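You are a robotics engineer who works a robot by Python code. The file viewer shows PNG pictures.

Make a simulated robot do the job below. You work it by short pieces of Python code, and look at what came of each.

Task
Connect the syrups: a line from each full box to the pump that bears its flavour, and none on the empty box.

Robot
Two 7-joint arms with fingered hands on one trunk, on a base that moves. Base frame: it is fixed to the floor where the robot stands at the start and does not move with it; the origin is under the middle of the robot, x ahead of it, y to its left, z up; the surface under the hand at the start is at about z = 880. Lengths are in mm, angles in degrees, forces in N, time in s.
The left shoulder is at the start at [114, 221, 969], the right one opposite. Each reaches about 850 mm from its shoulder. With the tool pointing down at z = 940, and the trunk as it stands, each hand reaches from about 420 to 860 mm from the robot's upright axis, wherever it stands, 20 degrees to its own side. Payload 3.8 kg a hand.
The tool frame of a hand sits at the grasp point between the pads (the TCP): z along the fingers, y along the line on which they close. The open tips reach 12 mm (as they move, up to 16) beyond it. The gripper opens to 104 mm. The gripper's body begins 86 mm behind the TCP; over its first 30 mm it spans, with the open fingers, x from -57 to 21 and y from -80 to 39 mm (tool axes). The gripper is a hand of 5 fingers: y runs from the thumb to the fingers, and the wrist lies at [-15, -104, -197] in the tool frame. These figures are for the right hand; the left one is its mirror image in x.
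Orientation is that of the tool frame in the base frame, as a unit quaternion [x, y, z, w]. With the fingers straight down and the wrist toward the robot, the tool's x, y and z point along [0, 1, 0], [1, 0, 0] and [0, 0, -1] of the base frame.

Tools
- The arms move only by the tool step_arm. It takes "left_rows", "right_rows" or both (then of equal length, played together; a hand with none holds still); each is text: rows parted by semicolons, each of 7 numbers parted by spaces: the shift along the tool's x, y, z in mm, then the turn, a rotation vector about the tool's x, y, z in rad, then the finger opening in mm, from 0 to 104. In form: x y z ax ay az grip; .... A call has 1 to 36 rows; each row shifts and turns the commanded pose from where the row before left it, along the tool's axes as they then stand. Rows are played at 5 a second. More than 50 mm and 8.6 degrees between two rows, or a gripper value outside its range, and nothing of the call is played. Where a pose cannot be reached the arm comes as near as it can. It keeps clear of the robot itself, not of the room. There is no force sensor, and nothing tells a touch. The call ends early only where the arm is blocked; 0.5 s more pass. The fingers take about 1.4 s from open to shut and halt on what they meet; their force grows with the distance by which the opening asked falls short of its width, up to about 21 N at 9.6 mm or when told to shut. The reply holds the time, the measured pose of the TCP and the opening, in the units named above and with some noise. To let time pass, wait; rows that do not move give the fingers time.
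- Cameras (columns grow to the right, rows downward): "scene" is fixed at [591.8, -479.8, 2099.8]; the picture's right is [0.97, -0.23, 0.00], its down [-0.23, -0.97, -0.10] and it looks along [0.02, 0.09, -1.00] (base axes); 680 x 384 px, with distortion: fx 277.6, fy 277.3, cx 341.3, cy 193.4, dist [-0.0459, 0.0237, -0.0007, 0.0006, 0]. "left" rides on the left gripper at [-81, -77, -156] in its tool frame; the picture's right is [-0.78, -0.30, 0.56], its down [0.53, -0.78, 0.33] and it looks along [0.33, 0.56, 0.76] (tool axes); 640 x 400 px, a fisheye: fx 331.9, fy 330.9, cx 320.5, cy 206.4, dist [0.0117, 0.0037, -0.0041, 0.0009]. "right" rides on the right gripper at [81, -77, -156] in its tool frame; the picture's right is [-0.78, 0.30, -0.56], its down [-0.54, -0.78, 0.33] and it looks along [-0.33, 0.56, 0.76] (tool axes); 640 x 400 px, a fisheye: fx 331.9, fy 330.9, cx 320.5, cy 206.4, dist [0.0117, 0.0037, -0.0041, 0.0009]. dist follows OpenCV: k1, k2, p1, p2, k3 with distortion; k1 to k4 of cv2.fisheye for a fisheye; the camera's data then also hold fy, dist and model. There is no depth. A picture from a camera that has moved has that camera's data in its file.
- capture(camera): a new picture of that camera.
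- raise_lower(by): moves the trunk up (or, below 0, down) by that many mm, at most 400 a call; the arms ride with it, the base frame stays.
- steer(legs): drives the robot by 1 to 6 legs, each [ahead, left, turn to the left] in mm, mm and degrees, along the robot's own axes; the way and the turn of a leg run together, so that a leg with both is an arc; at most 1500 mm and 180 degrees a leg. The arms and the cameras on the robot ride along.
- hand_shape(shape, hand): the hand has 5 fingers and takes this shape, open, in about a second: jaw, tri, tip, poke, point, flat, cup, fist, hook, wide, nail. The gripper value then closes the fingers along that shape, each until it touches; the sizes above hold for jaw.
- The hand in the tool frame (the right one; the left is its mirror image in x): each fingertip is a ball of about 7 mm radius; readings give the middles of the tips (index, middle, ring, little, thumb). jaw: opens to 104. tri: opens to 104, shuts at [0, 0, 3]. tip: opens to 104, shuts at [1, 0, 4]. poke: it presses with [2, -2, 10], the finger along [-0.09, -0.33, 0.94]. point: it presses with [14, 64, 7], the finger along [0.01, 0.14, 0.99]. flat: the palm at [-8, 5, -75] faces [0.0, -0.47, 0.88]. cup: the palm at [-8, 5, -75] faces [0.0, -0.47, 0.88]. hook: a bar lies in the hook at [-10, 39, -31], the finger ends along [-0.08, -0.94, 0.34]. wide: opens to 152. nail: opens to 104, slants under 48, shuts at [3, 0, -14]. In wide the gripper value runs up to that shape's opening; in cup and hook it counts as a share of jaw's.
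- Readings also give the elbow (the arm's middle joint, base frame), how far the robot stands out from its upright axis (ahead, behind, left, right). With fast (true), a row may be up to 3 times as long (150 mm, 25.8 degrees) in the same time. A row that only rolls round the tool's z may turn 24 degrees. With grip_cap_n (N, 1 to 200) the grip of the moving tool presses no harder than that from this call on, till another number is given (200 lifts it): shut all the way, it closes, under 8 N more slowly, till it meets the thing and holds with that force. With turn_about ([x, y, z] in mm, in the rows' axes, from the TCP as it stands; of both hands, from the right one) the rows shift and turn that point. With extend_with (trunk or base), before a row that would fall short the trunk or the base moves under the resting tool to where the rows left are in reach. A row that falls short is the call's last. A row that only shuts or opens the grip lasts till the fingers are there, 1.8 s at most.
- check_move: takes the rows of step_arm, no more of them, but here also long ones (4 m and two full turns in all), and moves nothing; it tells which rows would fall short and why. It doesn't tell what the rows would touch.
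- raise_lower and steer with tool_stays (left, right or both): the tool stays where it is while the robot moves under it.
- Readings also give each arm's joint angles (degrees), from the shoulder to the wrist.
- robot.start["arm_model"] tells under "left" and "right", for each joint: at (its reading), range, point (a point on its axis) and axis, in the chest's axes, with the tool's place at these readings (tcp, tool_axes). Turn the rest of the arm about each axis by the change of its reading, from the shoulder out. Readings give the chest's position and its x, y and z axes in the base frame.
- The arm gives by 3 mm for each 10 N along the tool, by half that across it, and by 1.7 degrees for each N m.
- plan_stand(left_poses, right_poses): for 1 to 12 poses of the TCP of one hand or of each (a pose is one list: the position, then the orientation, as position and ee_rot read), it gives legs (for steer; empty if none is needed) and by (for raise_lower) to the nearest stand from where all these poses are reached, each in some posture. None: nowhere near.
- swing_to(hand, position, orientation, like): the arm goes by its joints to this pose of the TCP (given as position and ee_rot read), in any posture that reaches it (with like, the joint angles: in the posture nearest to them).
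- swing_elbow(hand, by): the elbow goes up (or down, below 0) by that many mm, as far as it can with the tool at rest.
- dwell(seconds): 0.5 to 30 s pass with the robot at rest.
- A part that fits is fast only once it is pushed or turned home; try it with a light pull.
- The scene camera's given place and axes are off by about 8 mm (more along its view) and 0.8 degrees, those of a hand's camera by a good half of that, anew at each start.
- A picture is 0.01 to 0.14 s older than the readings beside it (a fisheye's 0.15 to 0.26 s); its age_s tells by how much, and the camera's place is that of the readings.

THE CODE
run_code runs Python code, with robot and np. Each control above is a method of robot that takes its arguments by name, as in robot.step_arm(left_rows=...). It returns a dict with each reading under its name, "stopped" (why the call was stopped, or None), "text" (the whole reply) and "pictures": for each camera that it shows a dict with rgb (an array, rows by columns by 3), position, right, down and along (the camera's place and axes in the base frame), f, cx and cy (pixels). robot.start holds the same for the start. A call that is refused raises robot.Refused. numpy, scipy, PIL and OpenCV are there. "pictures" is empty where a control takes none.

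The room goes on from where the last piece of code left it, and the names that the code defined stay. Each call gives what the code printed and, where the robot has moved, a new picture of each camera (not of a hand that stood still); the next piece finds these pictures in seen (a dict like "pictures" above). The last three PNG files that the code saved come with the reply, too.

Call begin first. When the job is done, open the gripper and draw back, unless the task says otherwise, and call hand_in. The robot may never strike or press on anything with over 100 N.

Request:
begin()

```text
The code runs in /workdir/runs/start0.
time_s: 0.0
left_position: [597.0, 15.7, 1145.5]
left_ee_rot: [0.707, 0.707, 0.0, 0.0]
left_width: 103.6
left_shape: jaw
left_fingertips: [[-6.6, 57.7, 2.9], [10.5, 58.2, 4.7], [28.0, 59.6, 0.1], [43.2, 57.9, -19.1], [-0.5, -58.8, 2.2]]
left_joint angles: [134.7, 4.5, -49.2, 60.8, 55.6, -115.2, 43.2]
left_elbow: [375.7, 222.8, 1104.0]
right_position: [450.8, -390.0, 1111.0]
right_ee_rot: [0.707, 0.707, 0.0, 0.0]
right_width: 103.7
right_shape: jaw
right_fingertips: [[6.2, 58.3, 3.1], [-11.0, 59.2, 4.2], [-28.3, 59.4, 0.0], [-43.1, 57.0, -18.7], [0.1, -58.4, 2.3]]
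right_joint angles: [133.6, 73.8, -50.7, 98.7, 89.5, -115.2, 23.3]
right_elbow: [203.0, -496.1, 1025.4]
trunk travel left (down, up): [-75.0, 381.0]
robot x, y, heading: [-0.4, -1.3, 0.4]
stands out: [672.0, 316.0, 301.0, 563.0]
chest position: [77.2, -0.1, 983.7]
chest axes: [[0.9295, 0.0, -0.3689], [0.0, 1.0, 0.0001], [0.3689, -0.0001, 0.9295]]
at 0 s; pictures: scene, right, left
```

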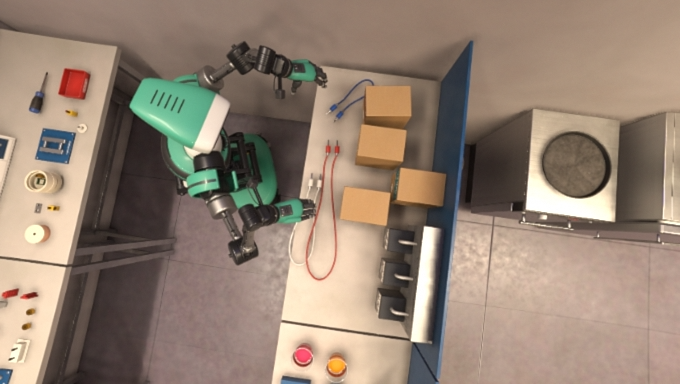

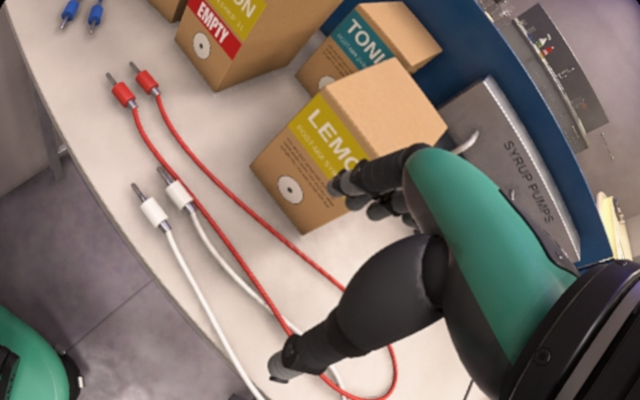

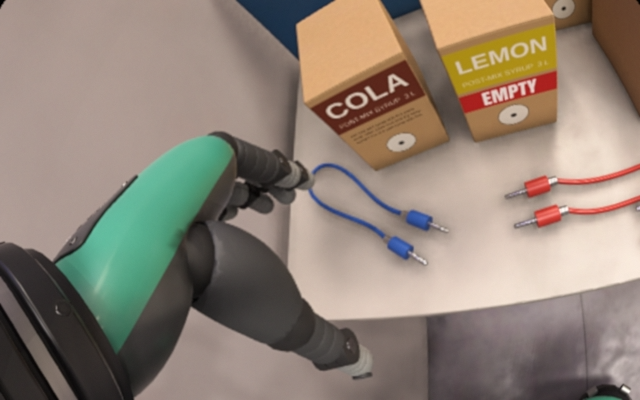

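```python
import cv2, numpy as np
from PIL import Image
st=robot.start
print(st.keys())
for k,v in st['pictures'].items():
    print(k,{a:(b if a!='rgb' else b.shape) for a,b in v.items()})
print(st['arm_model'])
print(st['text'])
im=st['pictures']['scene']['rgb']
Image.fromarray(im[40:384,260:500]).resize((960,1376),Image.LANCZOS).save('s.png')
Image.fromarray(st['pictures']['right']['rgb']).resize((1600,1000),Image.LANCZOS).save('r.png')
Image.fromarray(st['pictures']['left']['rgb']).resize((1600,1000),Image.LANCZOS).save('l.png')
```

```text
dict_keys(['stopped', 'text', 'time_s', 'left_position', 'left_ee_rot', 'left_width', 'left_shape', 'left_fingertips', 'left_joint angles', 'left_elbow', 'right_position', 'right_ee_rot', 'right_width', 'right_shape', 'right_fingertips', 'right_joint angles', 'right_elbow', 'trunk travel left (down, up)', 'robot x, y, heading', 'stands out', 'chest position', 'chest axes', 'pictures', 'arm_model'])
scene {'position': array([ 591.8, -479.8, 2099.8]), 'right': array([ 0.9739, -0.227 ,  0.    ]), 'down': array([-0.226 , -0.9694, -0.096 ]), 'along': array([ 0.0218,  0.0935, -0.9954]), 'f': 277.6, 'cx': 341.3, 'cy': 193.4, 'fy': 277.3, 'dist': array([-0.0459,  0.0237, -0.0007,  0.0006,  0.    ]), 'model': 'radial', 'age_s': 0.112, 'rgb': (384, 680, 3)}
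right {'position': array([ 374.4, -308.1, 1266.4]), 'right': array([ 0.2967, -0.7755,  0.5573]), 'down': array([-0.7773, -0.5352, -0.3308]), 'along': array([ 0.5548, -0.335 , -0.7615]), 'f': 331.9, 'cx': 320.5, 'cy': 206.4, 'fy': 330.9, 'dist': array([ 0.0117,  0.0037, -0.0041,  0.0009]), 'model': 'fisheye', 'age_s': 0.243, 'rgb': (400, 640, 3)}
left {'position': array([ 519.4,  -64.7, 1302.5]), 'right': array([-0.297 , -0.7765, -0.5558]), 'down': array([-0.778 ,  0.5343, -0.3306]), 'along': array([ 0.5537,  0.3342, -0.7627]), 'f': 331.9, 'cx': 320.5, 'cy': 206.4, 'fy': 330.9, 'dist': array([ 0.0117,  0.0037, -0.0041,  0.0009]), 'model': 'fisheye', 'age_s': 0.195, 'rgb': (400, 640, 3)}
{'left': {'at': [134.74, 4.54, -49.18, 60.77, 55.61, -115.17, 43.23], 'range': [[-66.0, 170.0], [-23.0, 147.0], [-147.0, 147.0], [2.0, 144.0], [-164.0, 164.0], [-115.0, 115.0], [-172.0, 172.0]], 'point': [[39.6, 152.2, 0.1], [39.6, 221.2, 0.1], [101.6, 228.1, 61.6], [233.9, 222.0, 220.1], [256.2, 169.9, 313.2], [252.0, 31.7, 488.2], [298.9, 31.7, 459.6]], 'axis': [[0.0, -1.0, 0.0001], [-0.7041, 0.0001, 0.7101], [-0.7078, -0.0791, -0.7019], [0.5695, -0.6517, -0.5009], [0.019, 0.6196, -0.7847], [-0.3564, -0.7291, -0.5843], [-0.8536, -0.0003, 0.521]], 'slides': [False, False, False, False, False, False, False], 'tcp': [421.7, 16.8, 343.3], 'tool_axes': [[-0.0006, 1.0, -0.0004], [0.9298, 0.0007, 0.3681], [0.3681, -0.0001, -0.9298]]}, 'right': {'at': [133.64, 73.79, -50.75, 98.65, 89.49, -115.17, 23.28], 'range': [[-66.0, 170.0], [-23.0, 147.0], [-147.0, 147.0], [2.0, 144.0], [-164.0, 164.0], [-115.0, 115.0], [-172.0, 172.0]], 'point': [[39.6, -152.0, 0.2], [39.6, -221.0, 0.2], [57.2, -305.1, 17.1], [101.5, -495.0, 85.2], [115.1, -484.5, 192.9], [130.6, -404.6, 400.5], [177.6, -404.6, 371.9]],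 'axis': [[0.0, -1.0, 0.0001], [0.6904, -0.0001, -0.7234], [0.2019, -0.9603, 0.1928], [-0.9742, -0.1765, 0.1407], [0.0695, 0.3582, 0.931], [0.206, -0.9183, 0.338], [0.8539, 0.0, -0.5205]], 'slides': [False, False, False, False, False, False, False], 'tcp': [300.4, -389.7, 255.7], 'tool_axes': [[-0.0003, 1.0, -0.0005], [0.9296, 0.0005, 0.3687], [0.3687, -0.0004, -0.9296]]}}
time_s: 0.0
left_position: [597.0, 15.7, 1145.5]
left_ee_rot: [0.707, 0.707, 0.0, 0.0]
left_width: 103.6
left_shape: jaw
left_fingertips: [[-6.6, 57.7, 2.9], [10.5, 58.2, 4.7], [28.0, 59.6, 0.1], [43.2, 57.9, -19.1], [-0.5, -58.8, 2.2]]
left_joint angles: [134.7, 4.5, -49.2, 60.8, 55.6, -115.2, 43.2]
left_elbow: [375.7, 222.8, 1104.0]
right_position: [450.8, -390.0, 1111.0]
right_ee_rot: [0.707, 0.707, 0.0, 0.0]
right_width: 103.7
right_shape: jaw
right_fingertips: [[6.2, 58.3, 3.1], [-11.0, 59.2, 4.2], [-28.3, 59.4, 0.0], [-43.1, 57.0, -18.7], [0.1, -58.4, 2.3]]
right_joint angles: [133.6, 73.8, -50.7, 98.7, 89.5, -115.2, 23.3]
right_elbow: [203.0, -496.1, 1025.4]
trunk travel left (down, up): [-75.0, 381.0]
robot x, y, heading: [-0.4, -1.3, 0.4]
stands out: [672.0, 316.0, 301.0, 563.0]
chest position: [77.2, -0.1, 983.7]
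chest axes: [[0.9295, 0.0, -0.3689], [0.0, 1.0, 0.0001], [0.3689, -0.0001, 0.9295]]
at 0 s; pictures: s.png, r.png, l.png
```

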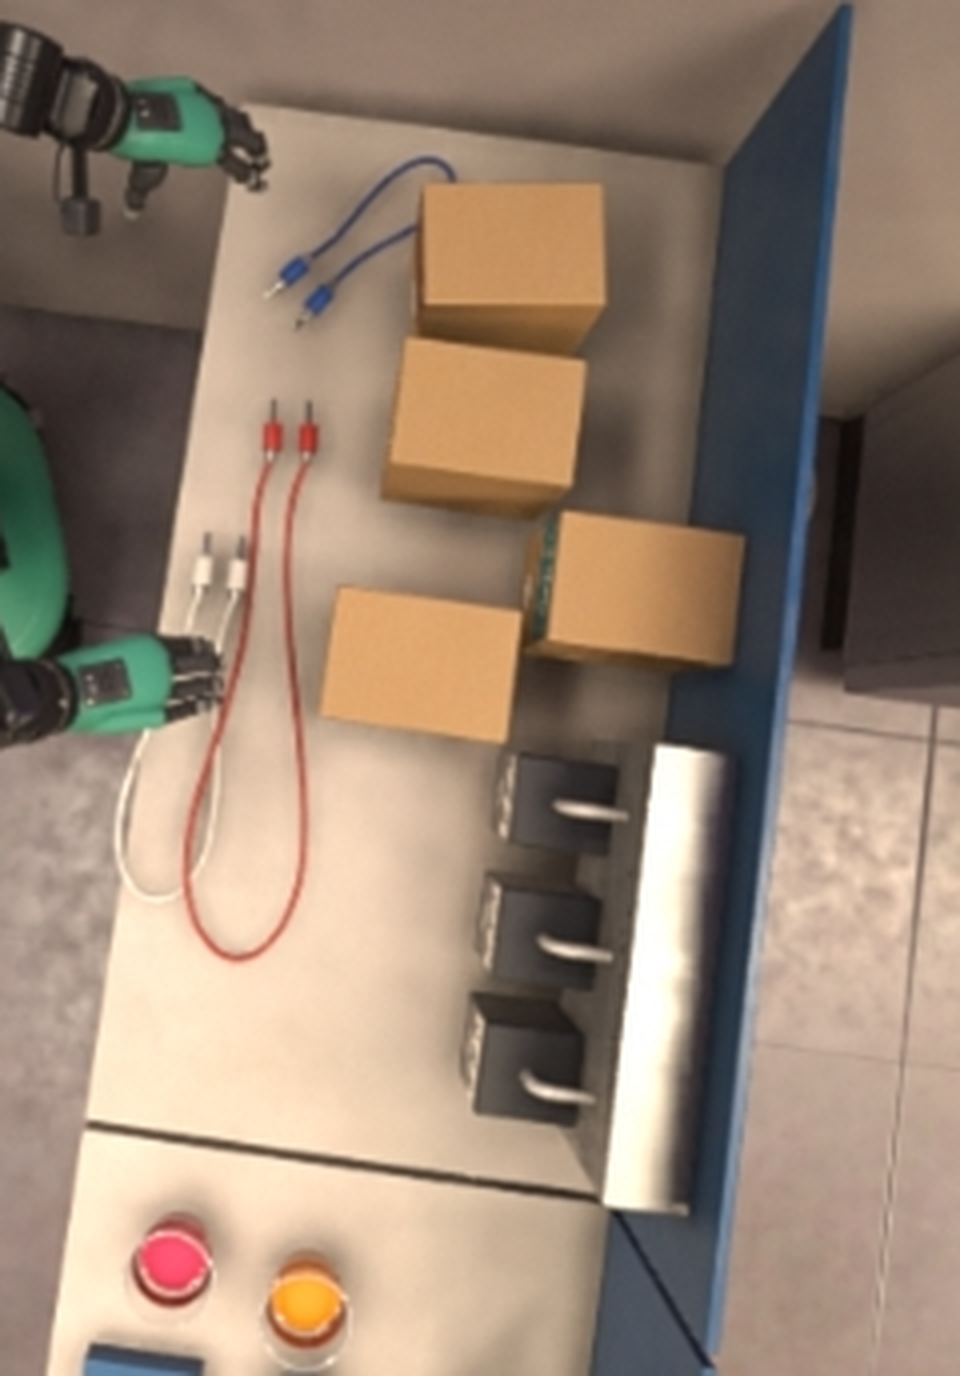

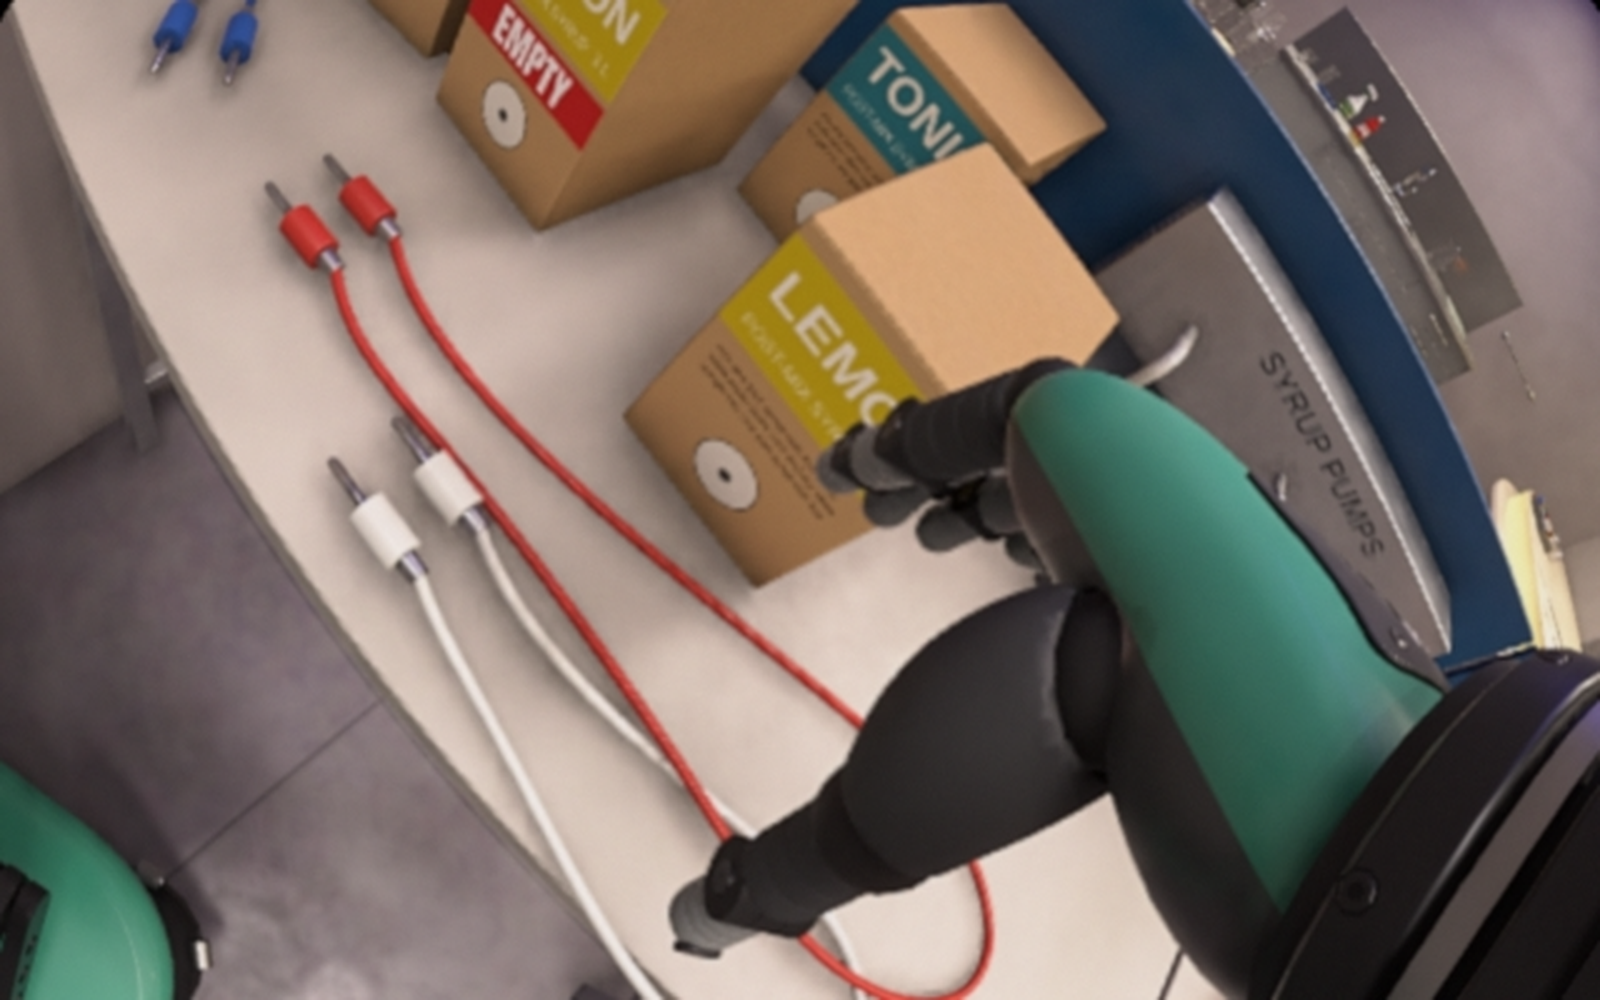

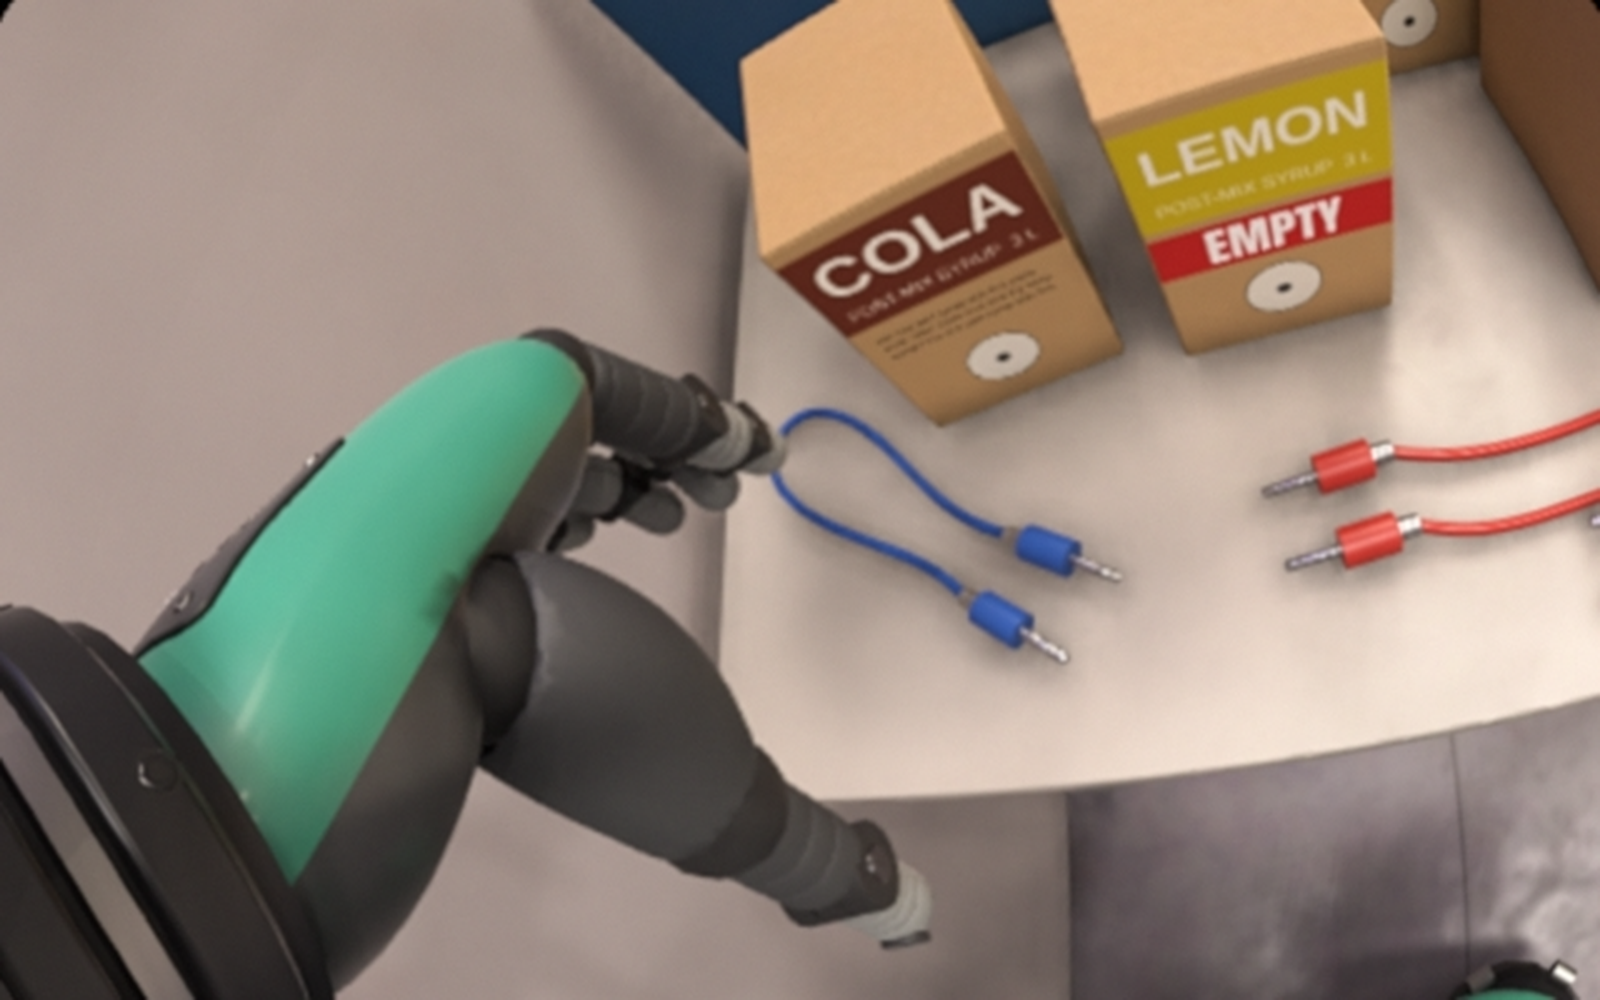

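```python
from scipy.spatial.transform import Rotation as Rot
np.set_printoptions(precision=2,suppress=True,linewidth=160)
def Kof(p): return np.array([[p['f'],0,p['cx']],[0,p['fy'],p['cy']],[0,0,1.]])
def Rof(p):
    M=np.stack([p['right'],p['down'],p['along']],1); U,_,Vt=np.linalg.svd(M); return U@Vt
def raycam(p,uv):
    uv=np.array(uv,float).reshape(-1,1,2)
    if p['model']=='fisheye': n=cv2.fisheye.undistortPoints(uv,Kof(p),np.array(p['dist'],float))
    else: n=cv2.undistortPoints(uv,Kof(p),np.array(p['dist'],float))
    n=n.reshape(-1,2); d=np.c_[n,np.ones(len(n))]; return d/np.linalg.norm(d,axis=1)[:,None]
def ray(p,uv): return raycam(p,uv)@Rof(p).T
def onz(p,uv,z):
    d=ray(p,uv); o=np.array(p['position']); t=(z-o[2])/d[:,2]; return o+d*t[:,None]
def projcam(p,Xc):
    Xc=np.array(Xc,float).reshape(-1,3)
    if p['model']=='fisheye':
        r=np.hypot(Xc[:,0],Xc[:,1]); th=np.arctan2(r,Xc[:,2]); k=p['dist']
        td=th*(1+k[0]*th**2+k[1]*th**4+k[2]*th**6+k[3]*th**8); s=td/np.maximum(r,1e-9)
        return np.c_[p['f']*Xc[:,0]*s+p['cx'],p['fy']*Xc[:,1]*s+p['cy']]
    u,_=cv2.projectPoints(Xc,np.zeros(3),np.zeros(3),Kof(p),np.array(p['dist'],float)); return u.reshape(-1,2)
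def proj(p,X):
    X=np.array(X,float).reshape(-1,3); return projcam(p,(X-p['position'])@Rof(p))
def tri(obs):
    A=np.zeros((3,3));b=np.zeros(3)
    for p,uv in obs:
        d=ray(p,uv)[0];M=np.eye(3)-np.outer(d,d);A+=M;b+=M@p['position']
    X=np.linalg.solve(A,b)
    return X,[np.round(proj(p,X)[0]-np.array(uv),1) for p,uv in obs]
P0=robot.start['pictures']
S=lambda x,y:(260+(x+.5)/4-.5,40+(y+.5)/4-.5)
H=lambda x,y:((x+.5)/2.5-.5,(y+.5)/2.5-.5)
print('table corners',onz(P0['scene'],[S(243,103),S(87,1125),S(725,165),S(610,1198)],880))
print('red1',tri([(P0['scene'],S(273,437)),(P0['left'],H(1370,540)),(P0['right'],H(309,234))]))
print('red2',tri([(P0['scene'],S(309,437)),(P0['left'],H(1345,467)),(P0['right'],H(368,203))]))
print('blue1',tri([(P0['scene'],S(293,272)),(P0['left'],H(1000,620)),(P0['right'],H(175,25))]))
print('blue2',tri([(P0['scene'],S(318,303)),(P0['left'],H(1047,550)),(P0['right'],H(238,35))]))
print('white1',tri([(P0['scene'],S(203,570)),(P0['right'],H(384,530))]))
print('white2',tri([(P0['scene'],S(238,573)),(P0['right'],H(447,487))]))
print('empty port',tri([(P0['left'],H(1284,287)),(P0['right'],H(503,114))]))
print('empty corner',tri([(P0['left'],H(1191,353)),(P0['right'],H(438,98))]))
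print('empty corner',tri([(P0['left'],H(1391,302)),(P0['right'],H(541,229))]))
print('cola bottom',onz(P0['left'],[H(940,425),H(1122,351)],880))
print('lemon bottom',onz(P0['right'],[H(626,414),H(759,587)],880))
print('tonic bottom',onz(P0['right'],[H(739,187)],880))
print('lemon top',tri([(P0['scene'],S(339,587)),(P0['right'],H(812,216))]))
print('lemon top',tri([(P0['scene'],S(522,610)),(P0['right'],H(987,143))]))
print('lemon top',tri([(P0['scene'],S(505,743)),(P0['right'],H(1118,320))]))
for nm,pts in dict(red=[(271,458),(255,520),(250,600),(240,670),(215,750),(192,820),(187,880),(200,935),(235,959),(275,940),(300,890),(304,800),(296,700),(288,600),(291,510),(306,460)],
   white=[(200,590),(187,635),(148,733),(122,800),(118,850),(130,885),(158,899),(195,875),(213,830),(218,760),(222,650),(236,592)],
   blue=[(310,256),(340,225),(380,182),(410,162),(440,162),(455,182),(445,212),(416,230),(370,250),(333,285)]).items():
    X=onz(P0['scene'],[S(*a) for a in pts],885); print(nm,np.linalg.norm(np.diff(X,axis=0),axis=1).sum())
print('pump fronts', onz(P0['scene'],[S(505,795),S(487,915),S(472,1040)],950))
```

```text
table corners [[  659.56   241.3    880.  ]
 [  244.48  -840.85   880.  ]
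 [ 1188.07    41.55   880.  ]
 [  770.18 -1041.46   880.  ]]
red1 (array([ 609.32, -157.6 ,  902.65]), [array([ 0.7, -1.1]), array([3.4, 1.5]), array([0.6, 1. ])])
red2 (array([ 647.02, -167.98,  903.15]), [array([ 0.6, -0.8]), array([2.7, 1.3]), array([0.4, 0.4])])
blue1 (array([673.75,  19.67, 906.53]), [array([ 0.9, -1. ]), array([5.3, 2. ]), array([-0.6, -1.3])])
blue2 (array([692.56, -20.16, 908.03]), [array([ 0.8, -1.4]), array([6. , 1.9]), array([ 0.1, -0.8])])
white1 (array([ 499.38, -285.29,  908.75]), [array([-0., -1.]), array([2.8, 2.9])])
white2 (array([ 535.36, -297.62,  905.29]), [array([-0. , -0.8]), array([2. , 2.2])])
empty port (array([ 734.97, -192.96,  931.69]), [array([0.1, 1.4]), array([ 1.2, -0.6])])
empty corner (array([ 758.95, -139.43,  889.22]), [array([0.1, 1.2]), array([ 1. , -0.5])])
empty corner (array([ 714.  , -250.17,  890.93]), [array([0. , 0.6]), array([ 0.5, -0.2])])
cola bottom [[ 824.22    9.23  880.  ]
 [ 793.74 -110.07  880.  ]]
lemon bottom [[ 645.31 -353.85  880.  ]
 [ 597.72 -468.71  880.  ]]
tonic bottom [[ 871.67 -335.6   880.  ]]
lemon top (array([ 632.58, -355.78, 1074.74]), [array([ 0. , -1.3]), array([3.1, 4. ])])
lemon top (array([ 792.82, -418.  , 1073.95]), [array([ 0. , -0.6]), array([0.9, 1.3])])
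lemon top (array([ 749.14, -533.  , 1072.21]), [array([ 0.3, -0.9]), array([1.2, 2.2])])
red 1161.805277913059
white 731.9943469158961
blue 421.80921401951485
pump fronts [[ 753.04 -594.29  950.  ]
 [ 706.13 -707.99  950.  ]
 [ 661.79 -825.73  950.  ]]
at 0 s; pictures: none, as the robot has not moved
```

```python
TH=np.radians(-21.0)
RT=Rot.from_euler('z',TH).as_matrix()   # table axes (u,v,z) in base
def t2b(X): return np.array(X,float)@RT.T
def b2t(X): return np.array(X,float)@RT
cur=dict(robot.start)
def upd(r):
    global cur
    for k,v in r.items():
        if k!='pictures': cur[k]=v
    if r.get('stopped'): print('STOPPED:',r['stopped'])
    return r
def pose(h):
    return np.array(cur[h+'_position'],float),Rot.from_quat(cur[h+'_ee_rot']).as_matrix()
grip={'left':104,'right':104}
def mkrows(p0,R0,way,g,step=30,astep=6):
    rows=[];p,R=np.array(p0,float),R0
    for w in way:
        p1,R1=np.array(w[0],float),w[1]
        gg=w[2] if len(w)>2 else g
        rv=Rot.from_matrix(R.T@R1).as_rotvec()
        n=max(1,int(np.ceil(max(np.linalg.norm(p1-p)/step,np.degrees(np.linalg.norm(rv))/astep)-1e-6)))
        dp=(p1-p)/n; dR=Rot.from_rotvec(rv/n).as_matrix()
        for i in range(n):
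            rows.append(list(R.T@dp)+list(rv/n)+[gg]); R=R@dR; p=p+dp
    return rows
def rtxt(rows): return '; '.join(' '.join('%.3f'%x if i<3 or i==6 else '%.5f'%x for i,x in enumerate(r)) for r in rows)
def play(h,rows,**kw):
    r=None
    for i in range(0,len(rows),36):
        r=upd(robot.step_arm(**{h+'_rows':rtxt(rows[i:i+36])},**kw))
        grip[h]=rows[min(i+35,len(rows)-1)][6]
        if r['stopped']: print(r['text']); break
    return r
def go(h,p,R=None,g=None,step=30,astep=6,**kw):
    p0,R0=pose(h)
    if R is None: R=R0
    r=play(h,mkrows(p0,R0,[(p,R)],grip[h] if g is None else g,step,astep),**kw)
    p1,R1=pose(h)
    print(h,'at(t)',b2t(p1),'err',b2t(p1-p),'ang %.2f'%np.degrees(Rot.from_matrix(R.T@R1).magnitude()),'w',cur[h+'_width'],'q',cur[h+'_joint angles'])
    return r
def chk(h,p,R):
    p0,R0=pose(h)
    return robot.check_move(**{h+'_rows':rtxt(mkrows(p0,R0,[(p,R)],grip[h],50,8.5))})['text']
D0=np.array([[0,1,0],[1,0,0],[0,0,-1.]])  # down, wrist to robot (table frame)
def Rx(a): return Rot.from_euler('x',a,degrees=True).as_matrix()
def Ry(a): return Rot.from_euler('y',a,degrees=True).as_matrix()
def Rz(a): return Rot.from_euler('z',a,degrees=True).as_matrix()
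def save(p,name,box=None,s=2.5):
    im=p['rgb']
    if box: im=im[box[1]:box[3],box[0]:box[2]]
    Image.fromarray(im).resize((int(im.shape[1]*s),int(im.shape[0]*s)),Image.BICUBIC).save(name)
R=RT@Ry(-25)@D0
print(b2t(R.T))
print(chk('right',t2b([620,-500,1080]),R))
```

```text
[[-0.    1.    0.  ]
 [ 0.91 -0.    0.42]
 [ 0.42 -0.   -0.91]]
every row is in reach
right fingertips at the last pose, as now bent (base frame): [[452.0, -702.0, 1101.0], [447.0, -719.0, 1101.0], [440.0, -734.0, 1105.0], [425.0, -745.0, 1121.0], [351.0, -670.0, 1053.0]]
at 0 s; pictures: scene
```

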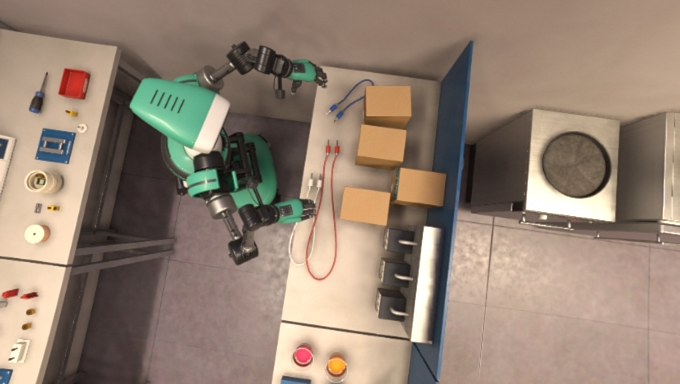

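```python
r=go('right',t2b([620,-500,1080]),R)
print(r['pictures'].keys())
A1=robot.capture(camera='right')['pictures']['right']
save(A1,'r.png')
```

```text
right at(t) [ 620.27 -498.85 1079.1 ] err [ 0.27  1.15 -0.9 ] ang 0.34 w 103.7 q [126.8, 105.7, -52.4, 83.9, 84.3, -78.9, -5.6]
dict_keys([])
at 3 s; pictures: scene, right, r.png
```

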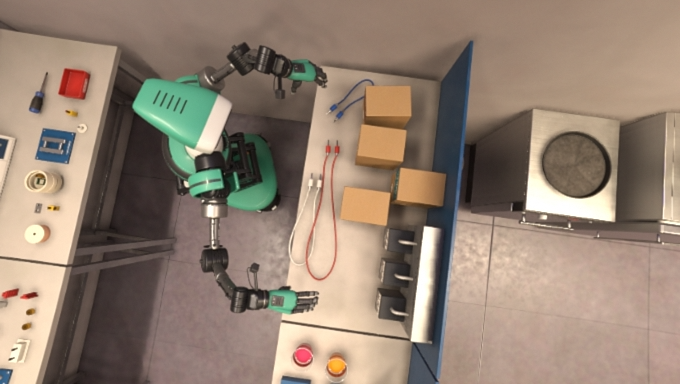

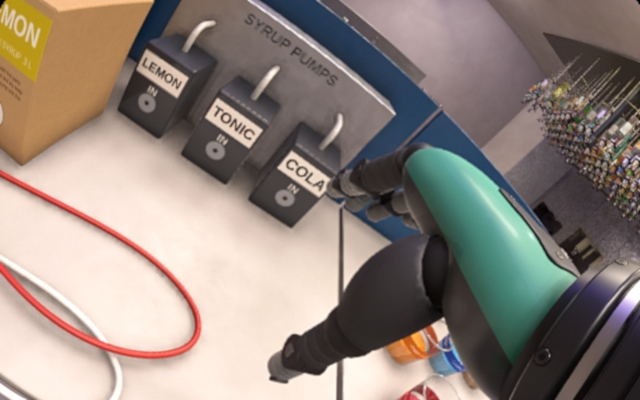

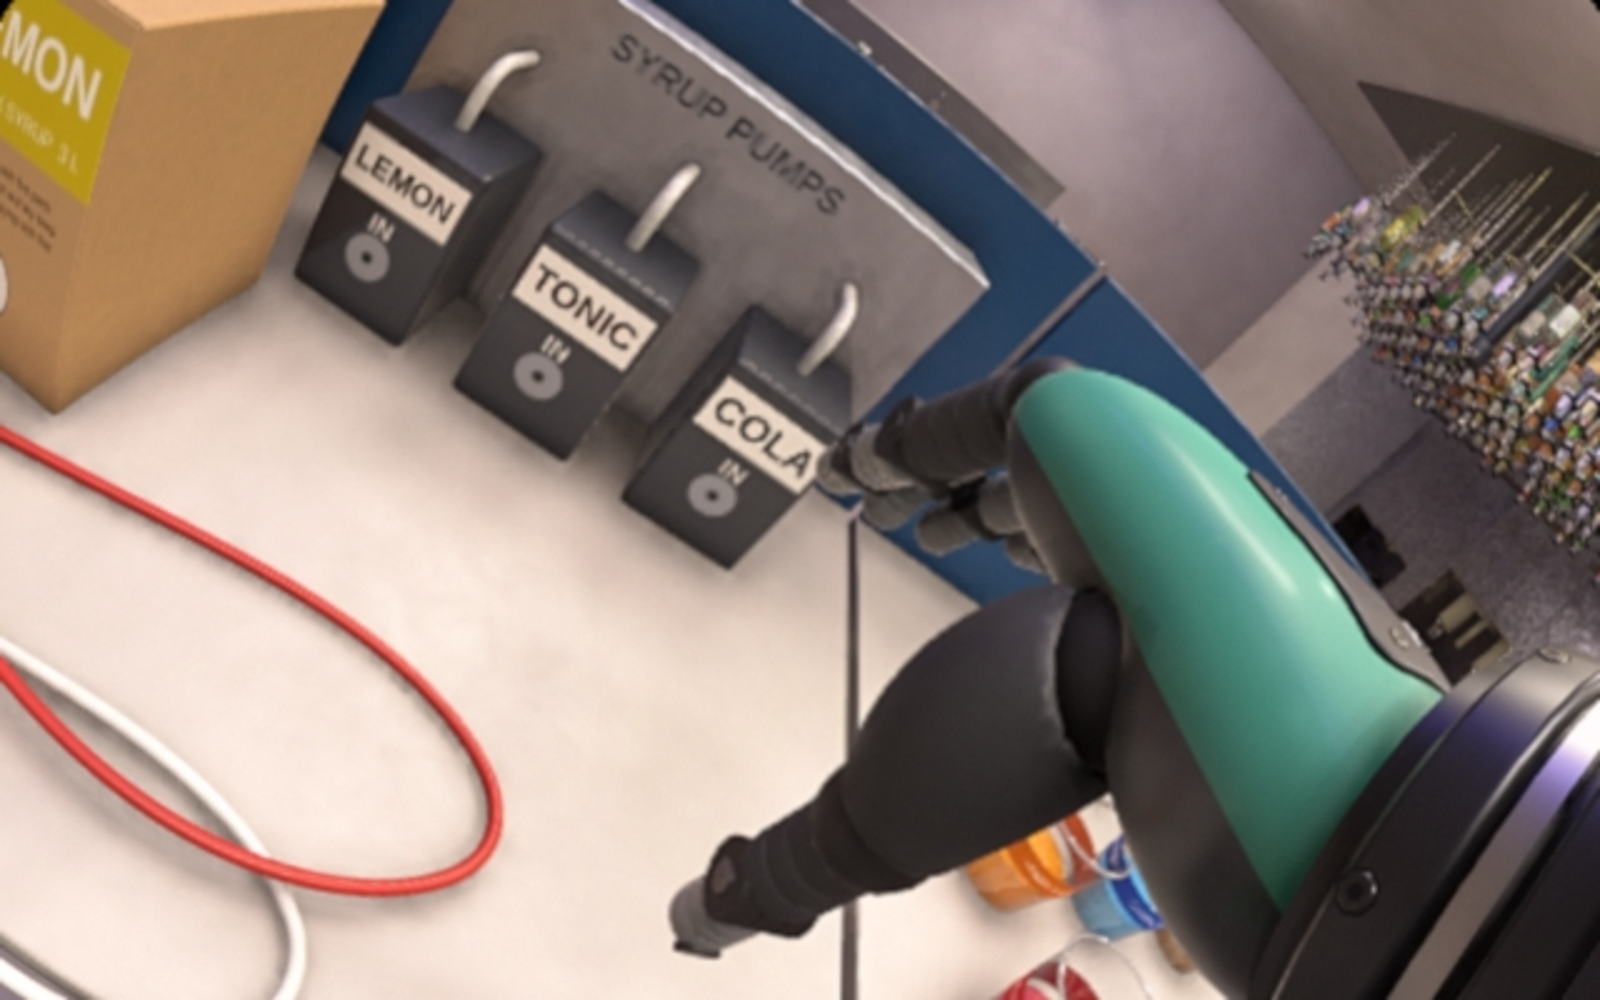

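```python
ims=[]
for sh in ['jaw','tri','tip']:
    upd(robot.hand_shape(shape=sh,hand='right'))
    for g in [40,20]:
        r=play('right',[[0,0,0,0,0,0,g]])
        print(sh,g,cur['right_width'],cur['right_fingertips'])
    ims.append(robot.capture(camera='right')['pictures']['right']['rgb'])
Image.fromarray(np.vstack(ims)).resize((960,1800),Image.BICUBIC).save('r.png')
```

```text
jaw 40 39.1 [[5.8, 25.9, 4.0], [-10.0, 27.2, 3.9], [-27.4, 28.0, -0.2], [-42.5, 30.3, -12.0], [0.1, -25.1, 2.8]]
jaw 20 22.4 [[5.1, 16.3, 2.5], [-10.7, 17.3, 2.8], [-26.9, 17.1, -0.6], [-42.9, 19.9, -11.8], [0.4, -15.4, 1.7]]
tri 40 39.0 [[8.4, 26.4, 3.6], [-8.6, 27.3, 4.5], [-24.7, -7.5, -54.9], [-35.6, -7.4, -61.6], [-0.9, -26.6, 2.8]]
tri 20 19.8 [[8.2, 15.2, 4.3], [-9.2, 15.4, 3.1], [-26.0, -7.0, -57.1], [-37.7, -7.9, -63.2], [-0.4, -14.1, 2.2]]
tip 40 37.4 [[0.0, 26.8, 3.3], [-8.9, -2.8, -47.6], [-25.1, -7.2, -56.1], [-37.3, -8.3, -62.1], [-0.7, -28.3, 3.6]]
tip 20 17.6 [[-0.5, 15.9, 3.7], [-9.0, -4.1, -47.7], [-24.3, -7.2, -54.6], [-35.6, -6.9, -61.9], [-0.5, -18.4, 3.6]]
at 15 s; pictures: scene, right, r.png
```

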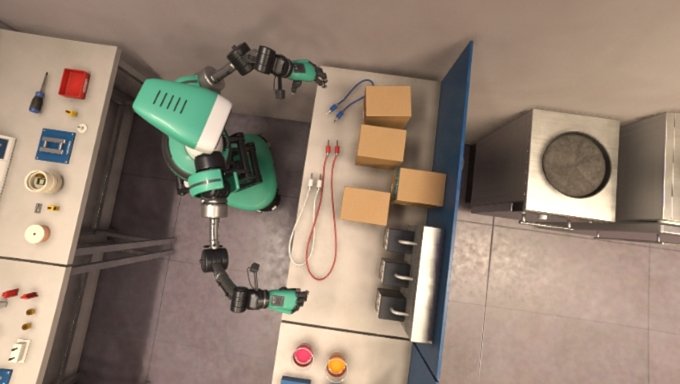

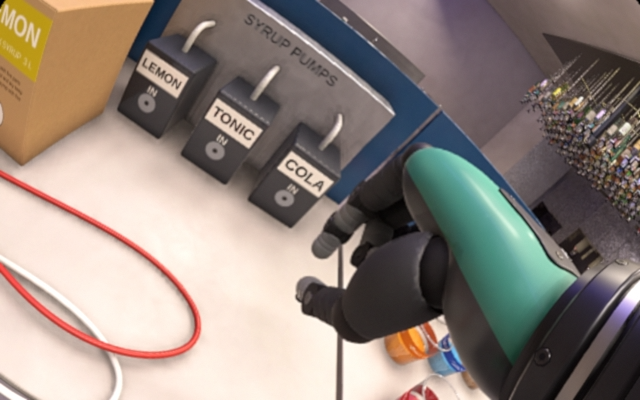

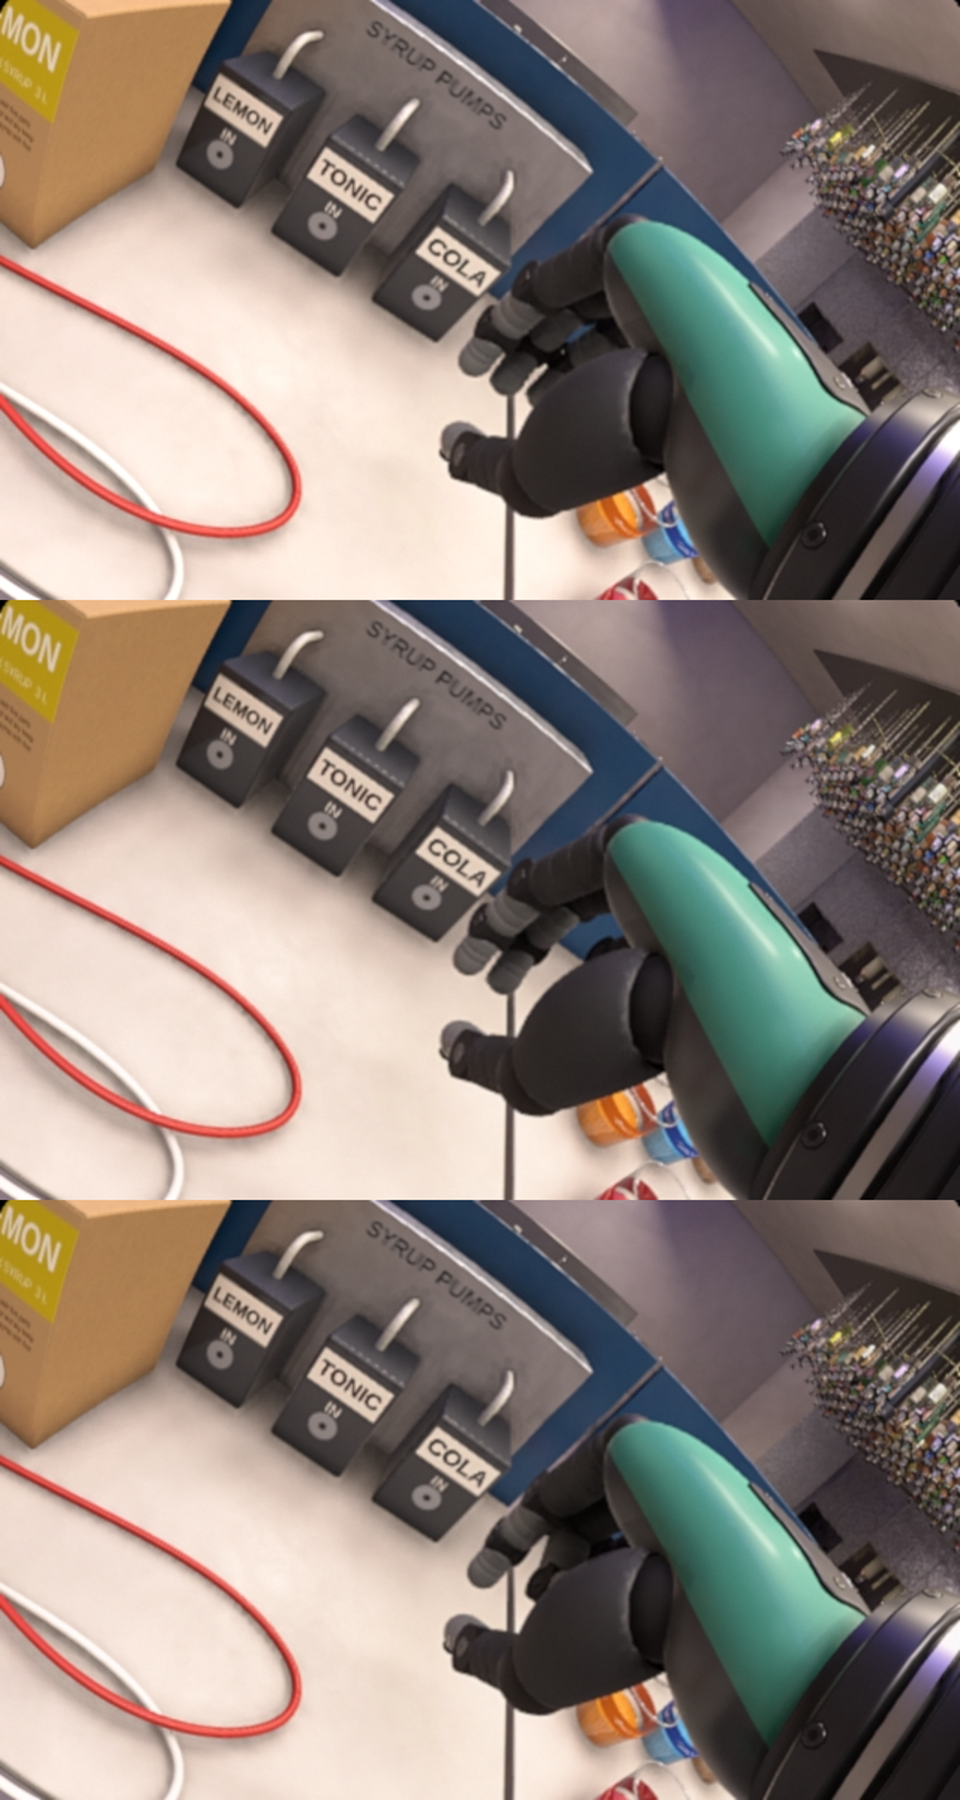

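```python
upd(robot.hand_shape(shape='tri',hand='right'))
grip['right']=104
go('right',t2b([520,-330,1100]),RT@Ry(-20)@D0,g=50)
print(b2t(onz(P0['scene'],[(277,190),(272,150),(276,205)],250)))
r=upd(robot.raise_lower(by=150)); print(r['text'])
r=upd(robot.steer(legs=[[0,0,-21]])); print(r['text'])
```

```text
right at(t) [ 520.44 -329.47 1097.2 ] err [ 0.44  0.53 -2.8 ] ang 0.65 w 49.1 q [126.4, 107.7, -40.9, 117.5, 87.1, -97.1, 25.7]
[[ 268.74  -95.67  250.  ]
 [ 190.62  170.98  250.  ]
 [ 278.1  -196.33  250.  ]]
time_s: 20.4
left_position: [596.8, 16.6, 1294.4]
left_ee_rot: [0.706, 0.708, -0.001, 0.0]
left_width: 103.8
left_shape: jaw
left_fingertips: [[-6.6, 57.7, 2.9], [10.5, 58.2, 4.7], [28.0, 59.6, 0.1], [43.2, 57.9, -19.1], [-0.5, -58.8, 2.2]]
left_joint angles: [116.4, -5.1, -35.4, 45.9, 33.8, -109.8, 30.6]
left_elbow: [319.1, 177.8, 1254.1]
right_position: [368.3, -493.8, 1247.6]
right_ee_rot: [0.81, 0.559, 0.1, 0.146]
right_width: 49.0
right_shape: tri
right_fingertips: [[9.0, 32.2, 3.9], [-8.9, 32.1, 4.5], [-25.6, -8.1, -54.8], [-35.6, -6.9, -61.9], [-0.4, -33.2, 3.3]]
right_joint angles: [88.3, 112.5, -33.6, 117.0, 88.1, -79.1, 29.4]
right_elbow: [-37.0, -499.0, 1180.8]
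trunk travel left (down, up): [-220.0, 236.0]
robot x, y, heading: [-0.4, -1.3, 0.4]
stands out: [674.0, 316.0, 295.0, 566.0]
chest position: [13.6, -0.6, 1146.3]
chest axes: [[0.9889, 0.0001, -0.1485], [0.0, 1.0, 0.0002], [0.1485, -0.0002, 0.9889]]
time_s: 21.7
left_position: [564.1, -193.0, 1297.6]
left_ee_rot: [0.821, 0.571, 0.001, 0.0]
left_width: 103.8
left_shape: jaw
left_fingertips: [[-6.6, 57.7, 2.9], [10.5, 58.2, 4.7], [28.0, 59.6, 0.1], [43.2, 57.9, -19.1], [-0.5, -58.8, 2.2]]
left_joint angles: [116.7, -5.2, -35.4, 45.6, 33.9, -109.8, 30.4]
left_elbow: [364.3, 54.3, 1254.9]
right_position: [172.0, -591.3, 1249.2]
right_ee_rot: [0.896, 0.407, 0.075, 0.161]
right_width: 49.0
right_shape: tri
right_fingertips: [[9.0, 32.2, 3.9], [-8.9, 32.1, 4.5], [-25.6, -8.1, -54.8], [-35.6, -6.9, -61.9], [-0.4, -33.2, 3.3]]
right_joint angles: [88.3, 112.4, -33.4, 116.8, 88.2, -79.3, 29.4]
right_elbow: [-204.3, -453.8, 1183.6]
trunk travel left (down, up): [-220.0, 237.0]
robot x, y, heading: [1.6, 2.2, -20.3]
stands out: [672.0, 355.0, 347.0, 567.0]
chest position: [11.7, -5.3, 1145.3]
chest axes: [[0.9274, -0.3441, -0.1469], [0.348, 0.9375, 0.0011], [0.1374, -0.0522, 0.9891]]
at 22 s; pictures: scene, right, left
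```

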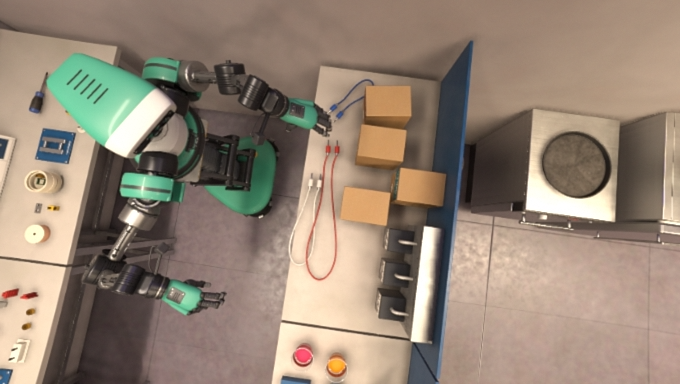

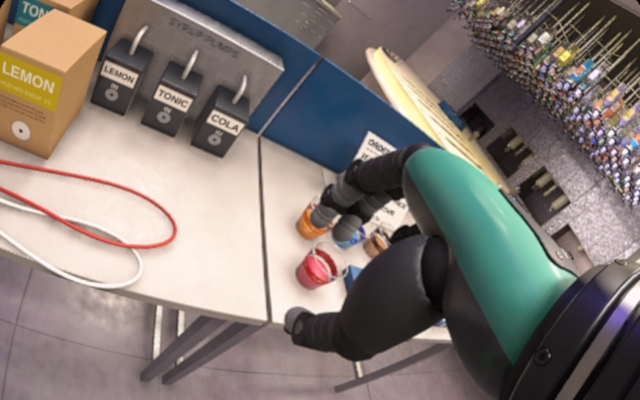

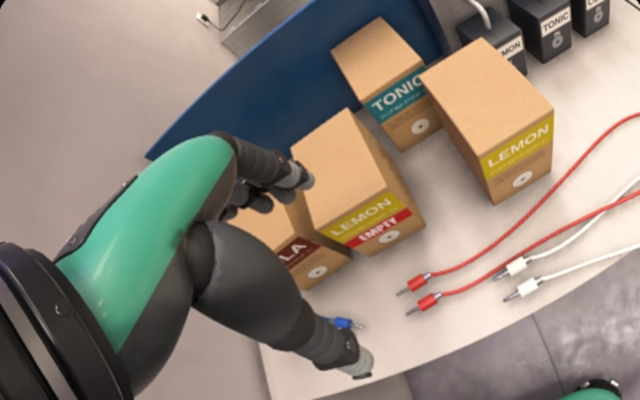

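```python
r=upd(robot.steer(legs=[[140,-80,0]])); print(r['text'])
AM=robot.start['arm_model']
def chest(): return np.array(cur['chest position'],float),np.array(cur['chest axes'],float).T
def fk(h,q,ch=None):
    m=AM[h]; R=np.eye(3); t=np.zeros(3); pts=[]
    for i in range(7):
        a=np.array(m['axis'][i]);a=a/np.linalg.norm(a); p=np.array(m['point'][i])
        pts.append(R@p+t)
        Ri=Rot.from_rotvec(a*np.radians(q[i]-m['at'][i])).as_matrix()
        t=R@(p-Ri@p)+t; R=R@Ri
    cp,cR=ch if ch is not None else chest()
    return cp+cR@(R@np.array(m['tcp'])+t), cR@R@np.array(m['tool_axes']).T, np.array([cp+cR@x for x in pts])
for h in ['left','right']:
    p,R,pts=fk(h,cur[h+'_joint angles']); print(p,pose(h)[0],np.degrees(Rot.from_matrix(R.T@pose(h)[1]).magnitude())); print(b2t(pts))
```

```text
time_s: 24.1
left_position: [670.6, -313.8, 1296.2]
left_ee_rot: [0.82, 0.573, -0.001, 0.001]
left_width: 103.8
left_shape: jaw
left_fingertips: [[-6.6, 57.7, 2.9], [10.5, 58.2, 4.7], [28.0, 59.6, 0.1], [43.2, 57.9, -19.1], [-0.5, -58.8, 2.2]]
left_joint angles: [116.6, -5.1, -35.4, 45.9, 33.9, -109.9, 30.5]
left_elbow: [467.5, -67.7, 1254.2]
right_position: [279.0, -713.3, 1248.7]
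right_ee_rot: [0.896, 0.408, 0.073, 0.161]
right_width: 49.0
right_shape: tri
right_fingertips: [[9.0, 32.2, 3.9], [-8.9, 32.1, 4.5], [-25.6, -8.1, -54.8], [-35.6, -6.9, -61.9], [-0.4, -33.2, 3.3]]
right_joint angles: [88.2, 112.3, -33.2, 116.8, 88.1, -79.5, 29.4]
right_elbow: [-102.8, -576.9, 1181.9]
trunk travel left (down, up): [-220.0, 237.0]
robot x, y, heading: [103.7, -123.4, -20.1]
stands out: [672.0, 371.0, 343.0, 566.0]
chest position: [117.0, -127.9, 1145.1]
chest axes: [[0.9283, -0.3414, -0.1472], [0.3451, 0.9386, -0.0001], [0.1382, -0.0507, 0.9891]]
[ 669.47 -313.02 1295.95] [ 670.6 -313.8 1296.2] 0.13570925019086005
[[ 192.08   75.27 1139.35]
 [ 191.11  144.26 1139.35]
 [ 274.11  137.61 1166.55]
 [ 459.09  105.03 1252.47]
 [ 532.24   66.06 1323.26]
 [ 632.14  -38.72 1492.92]
 [ 665.3   -38.28 1449.13]]
[ 278.74 -713.48 1248.96] [ 279.  -713.3 1248.7] 0.10343800406788577
[[ 196.41 -228.91 1139.48]
 [ 197.39 -297.91 1139.49]
 [ 165.81 -379.36 1145.49]
 [ 111.4  -575.43 1180.97]
 [ 188.5  -577.16 1258.09]
 [ 354.12 -523.09 1397.24]
 [ 397.71 -538.99 1367.67]]
at 24 s; pictures: scene, right, left
```

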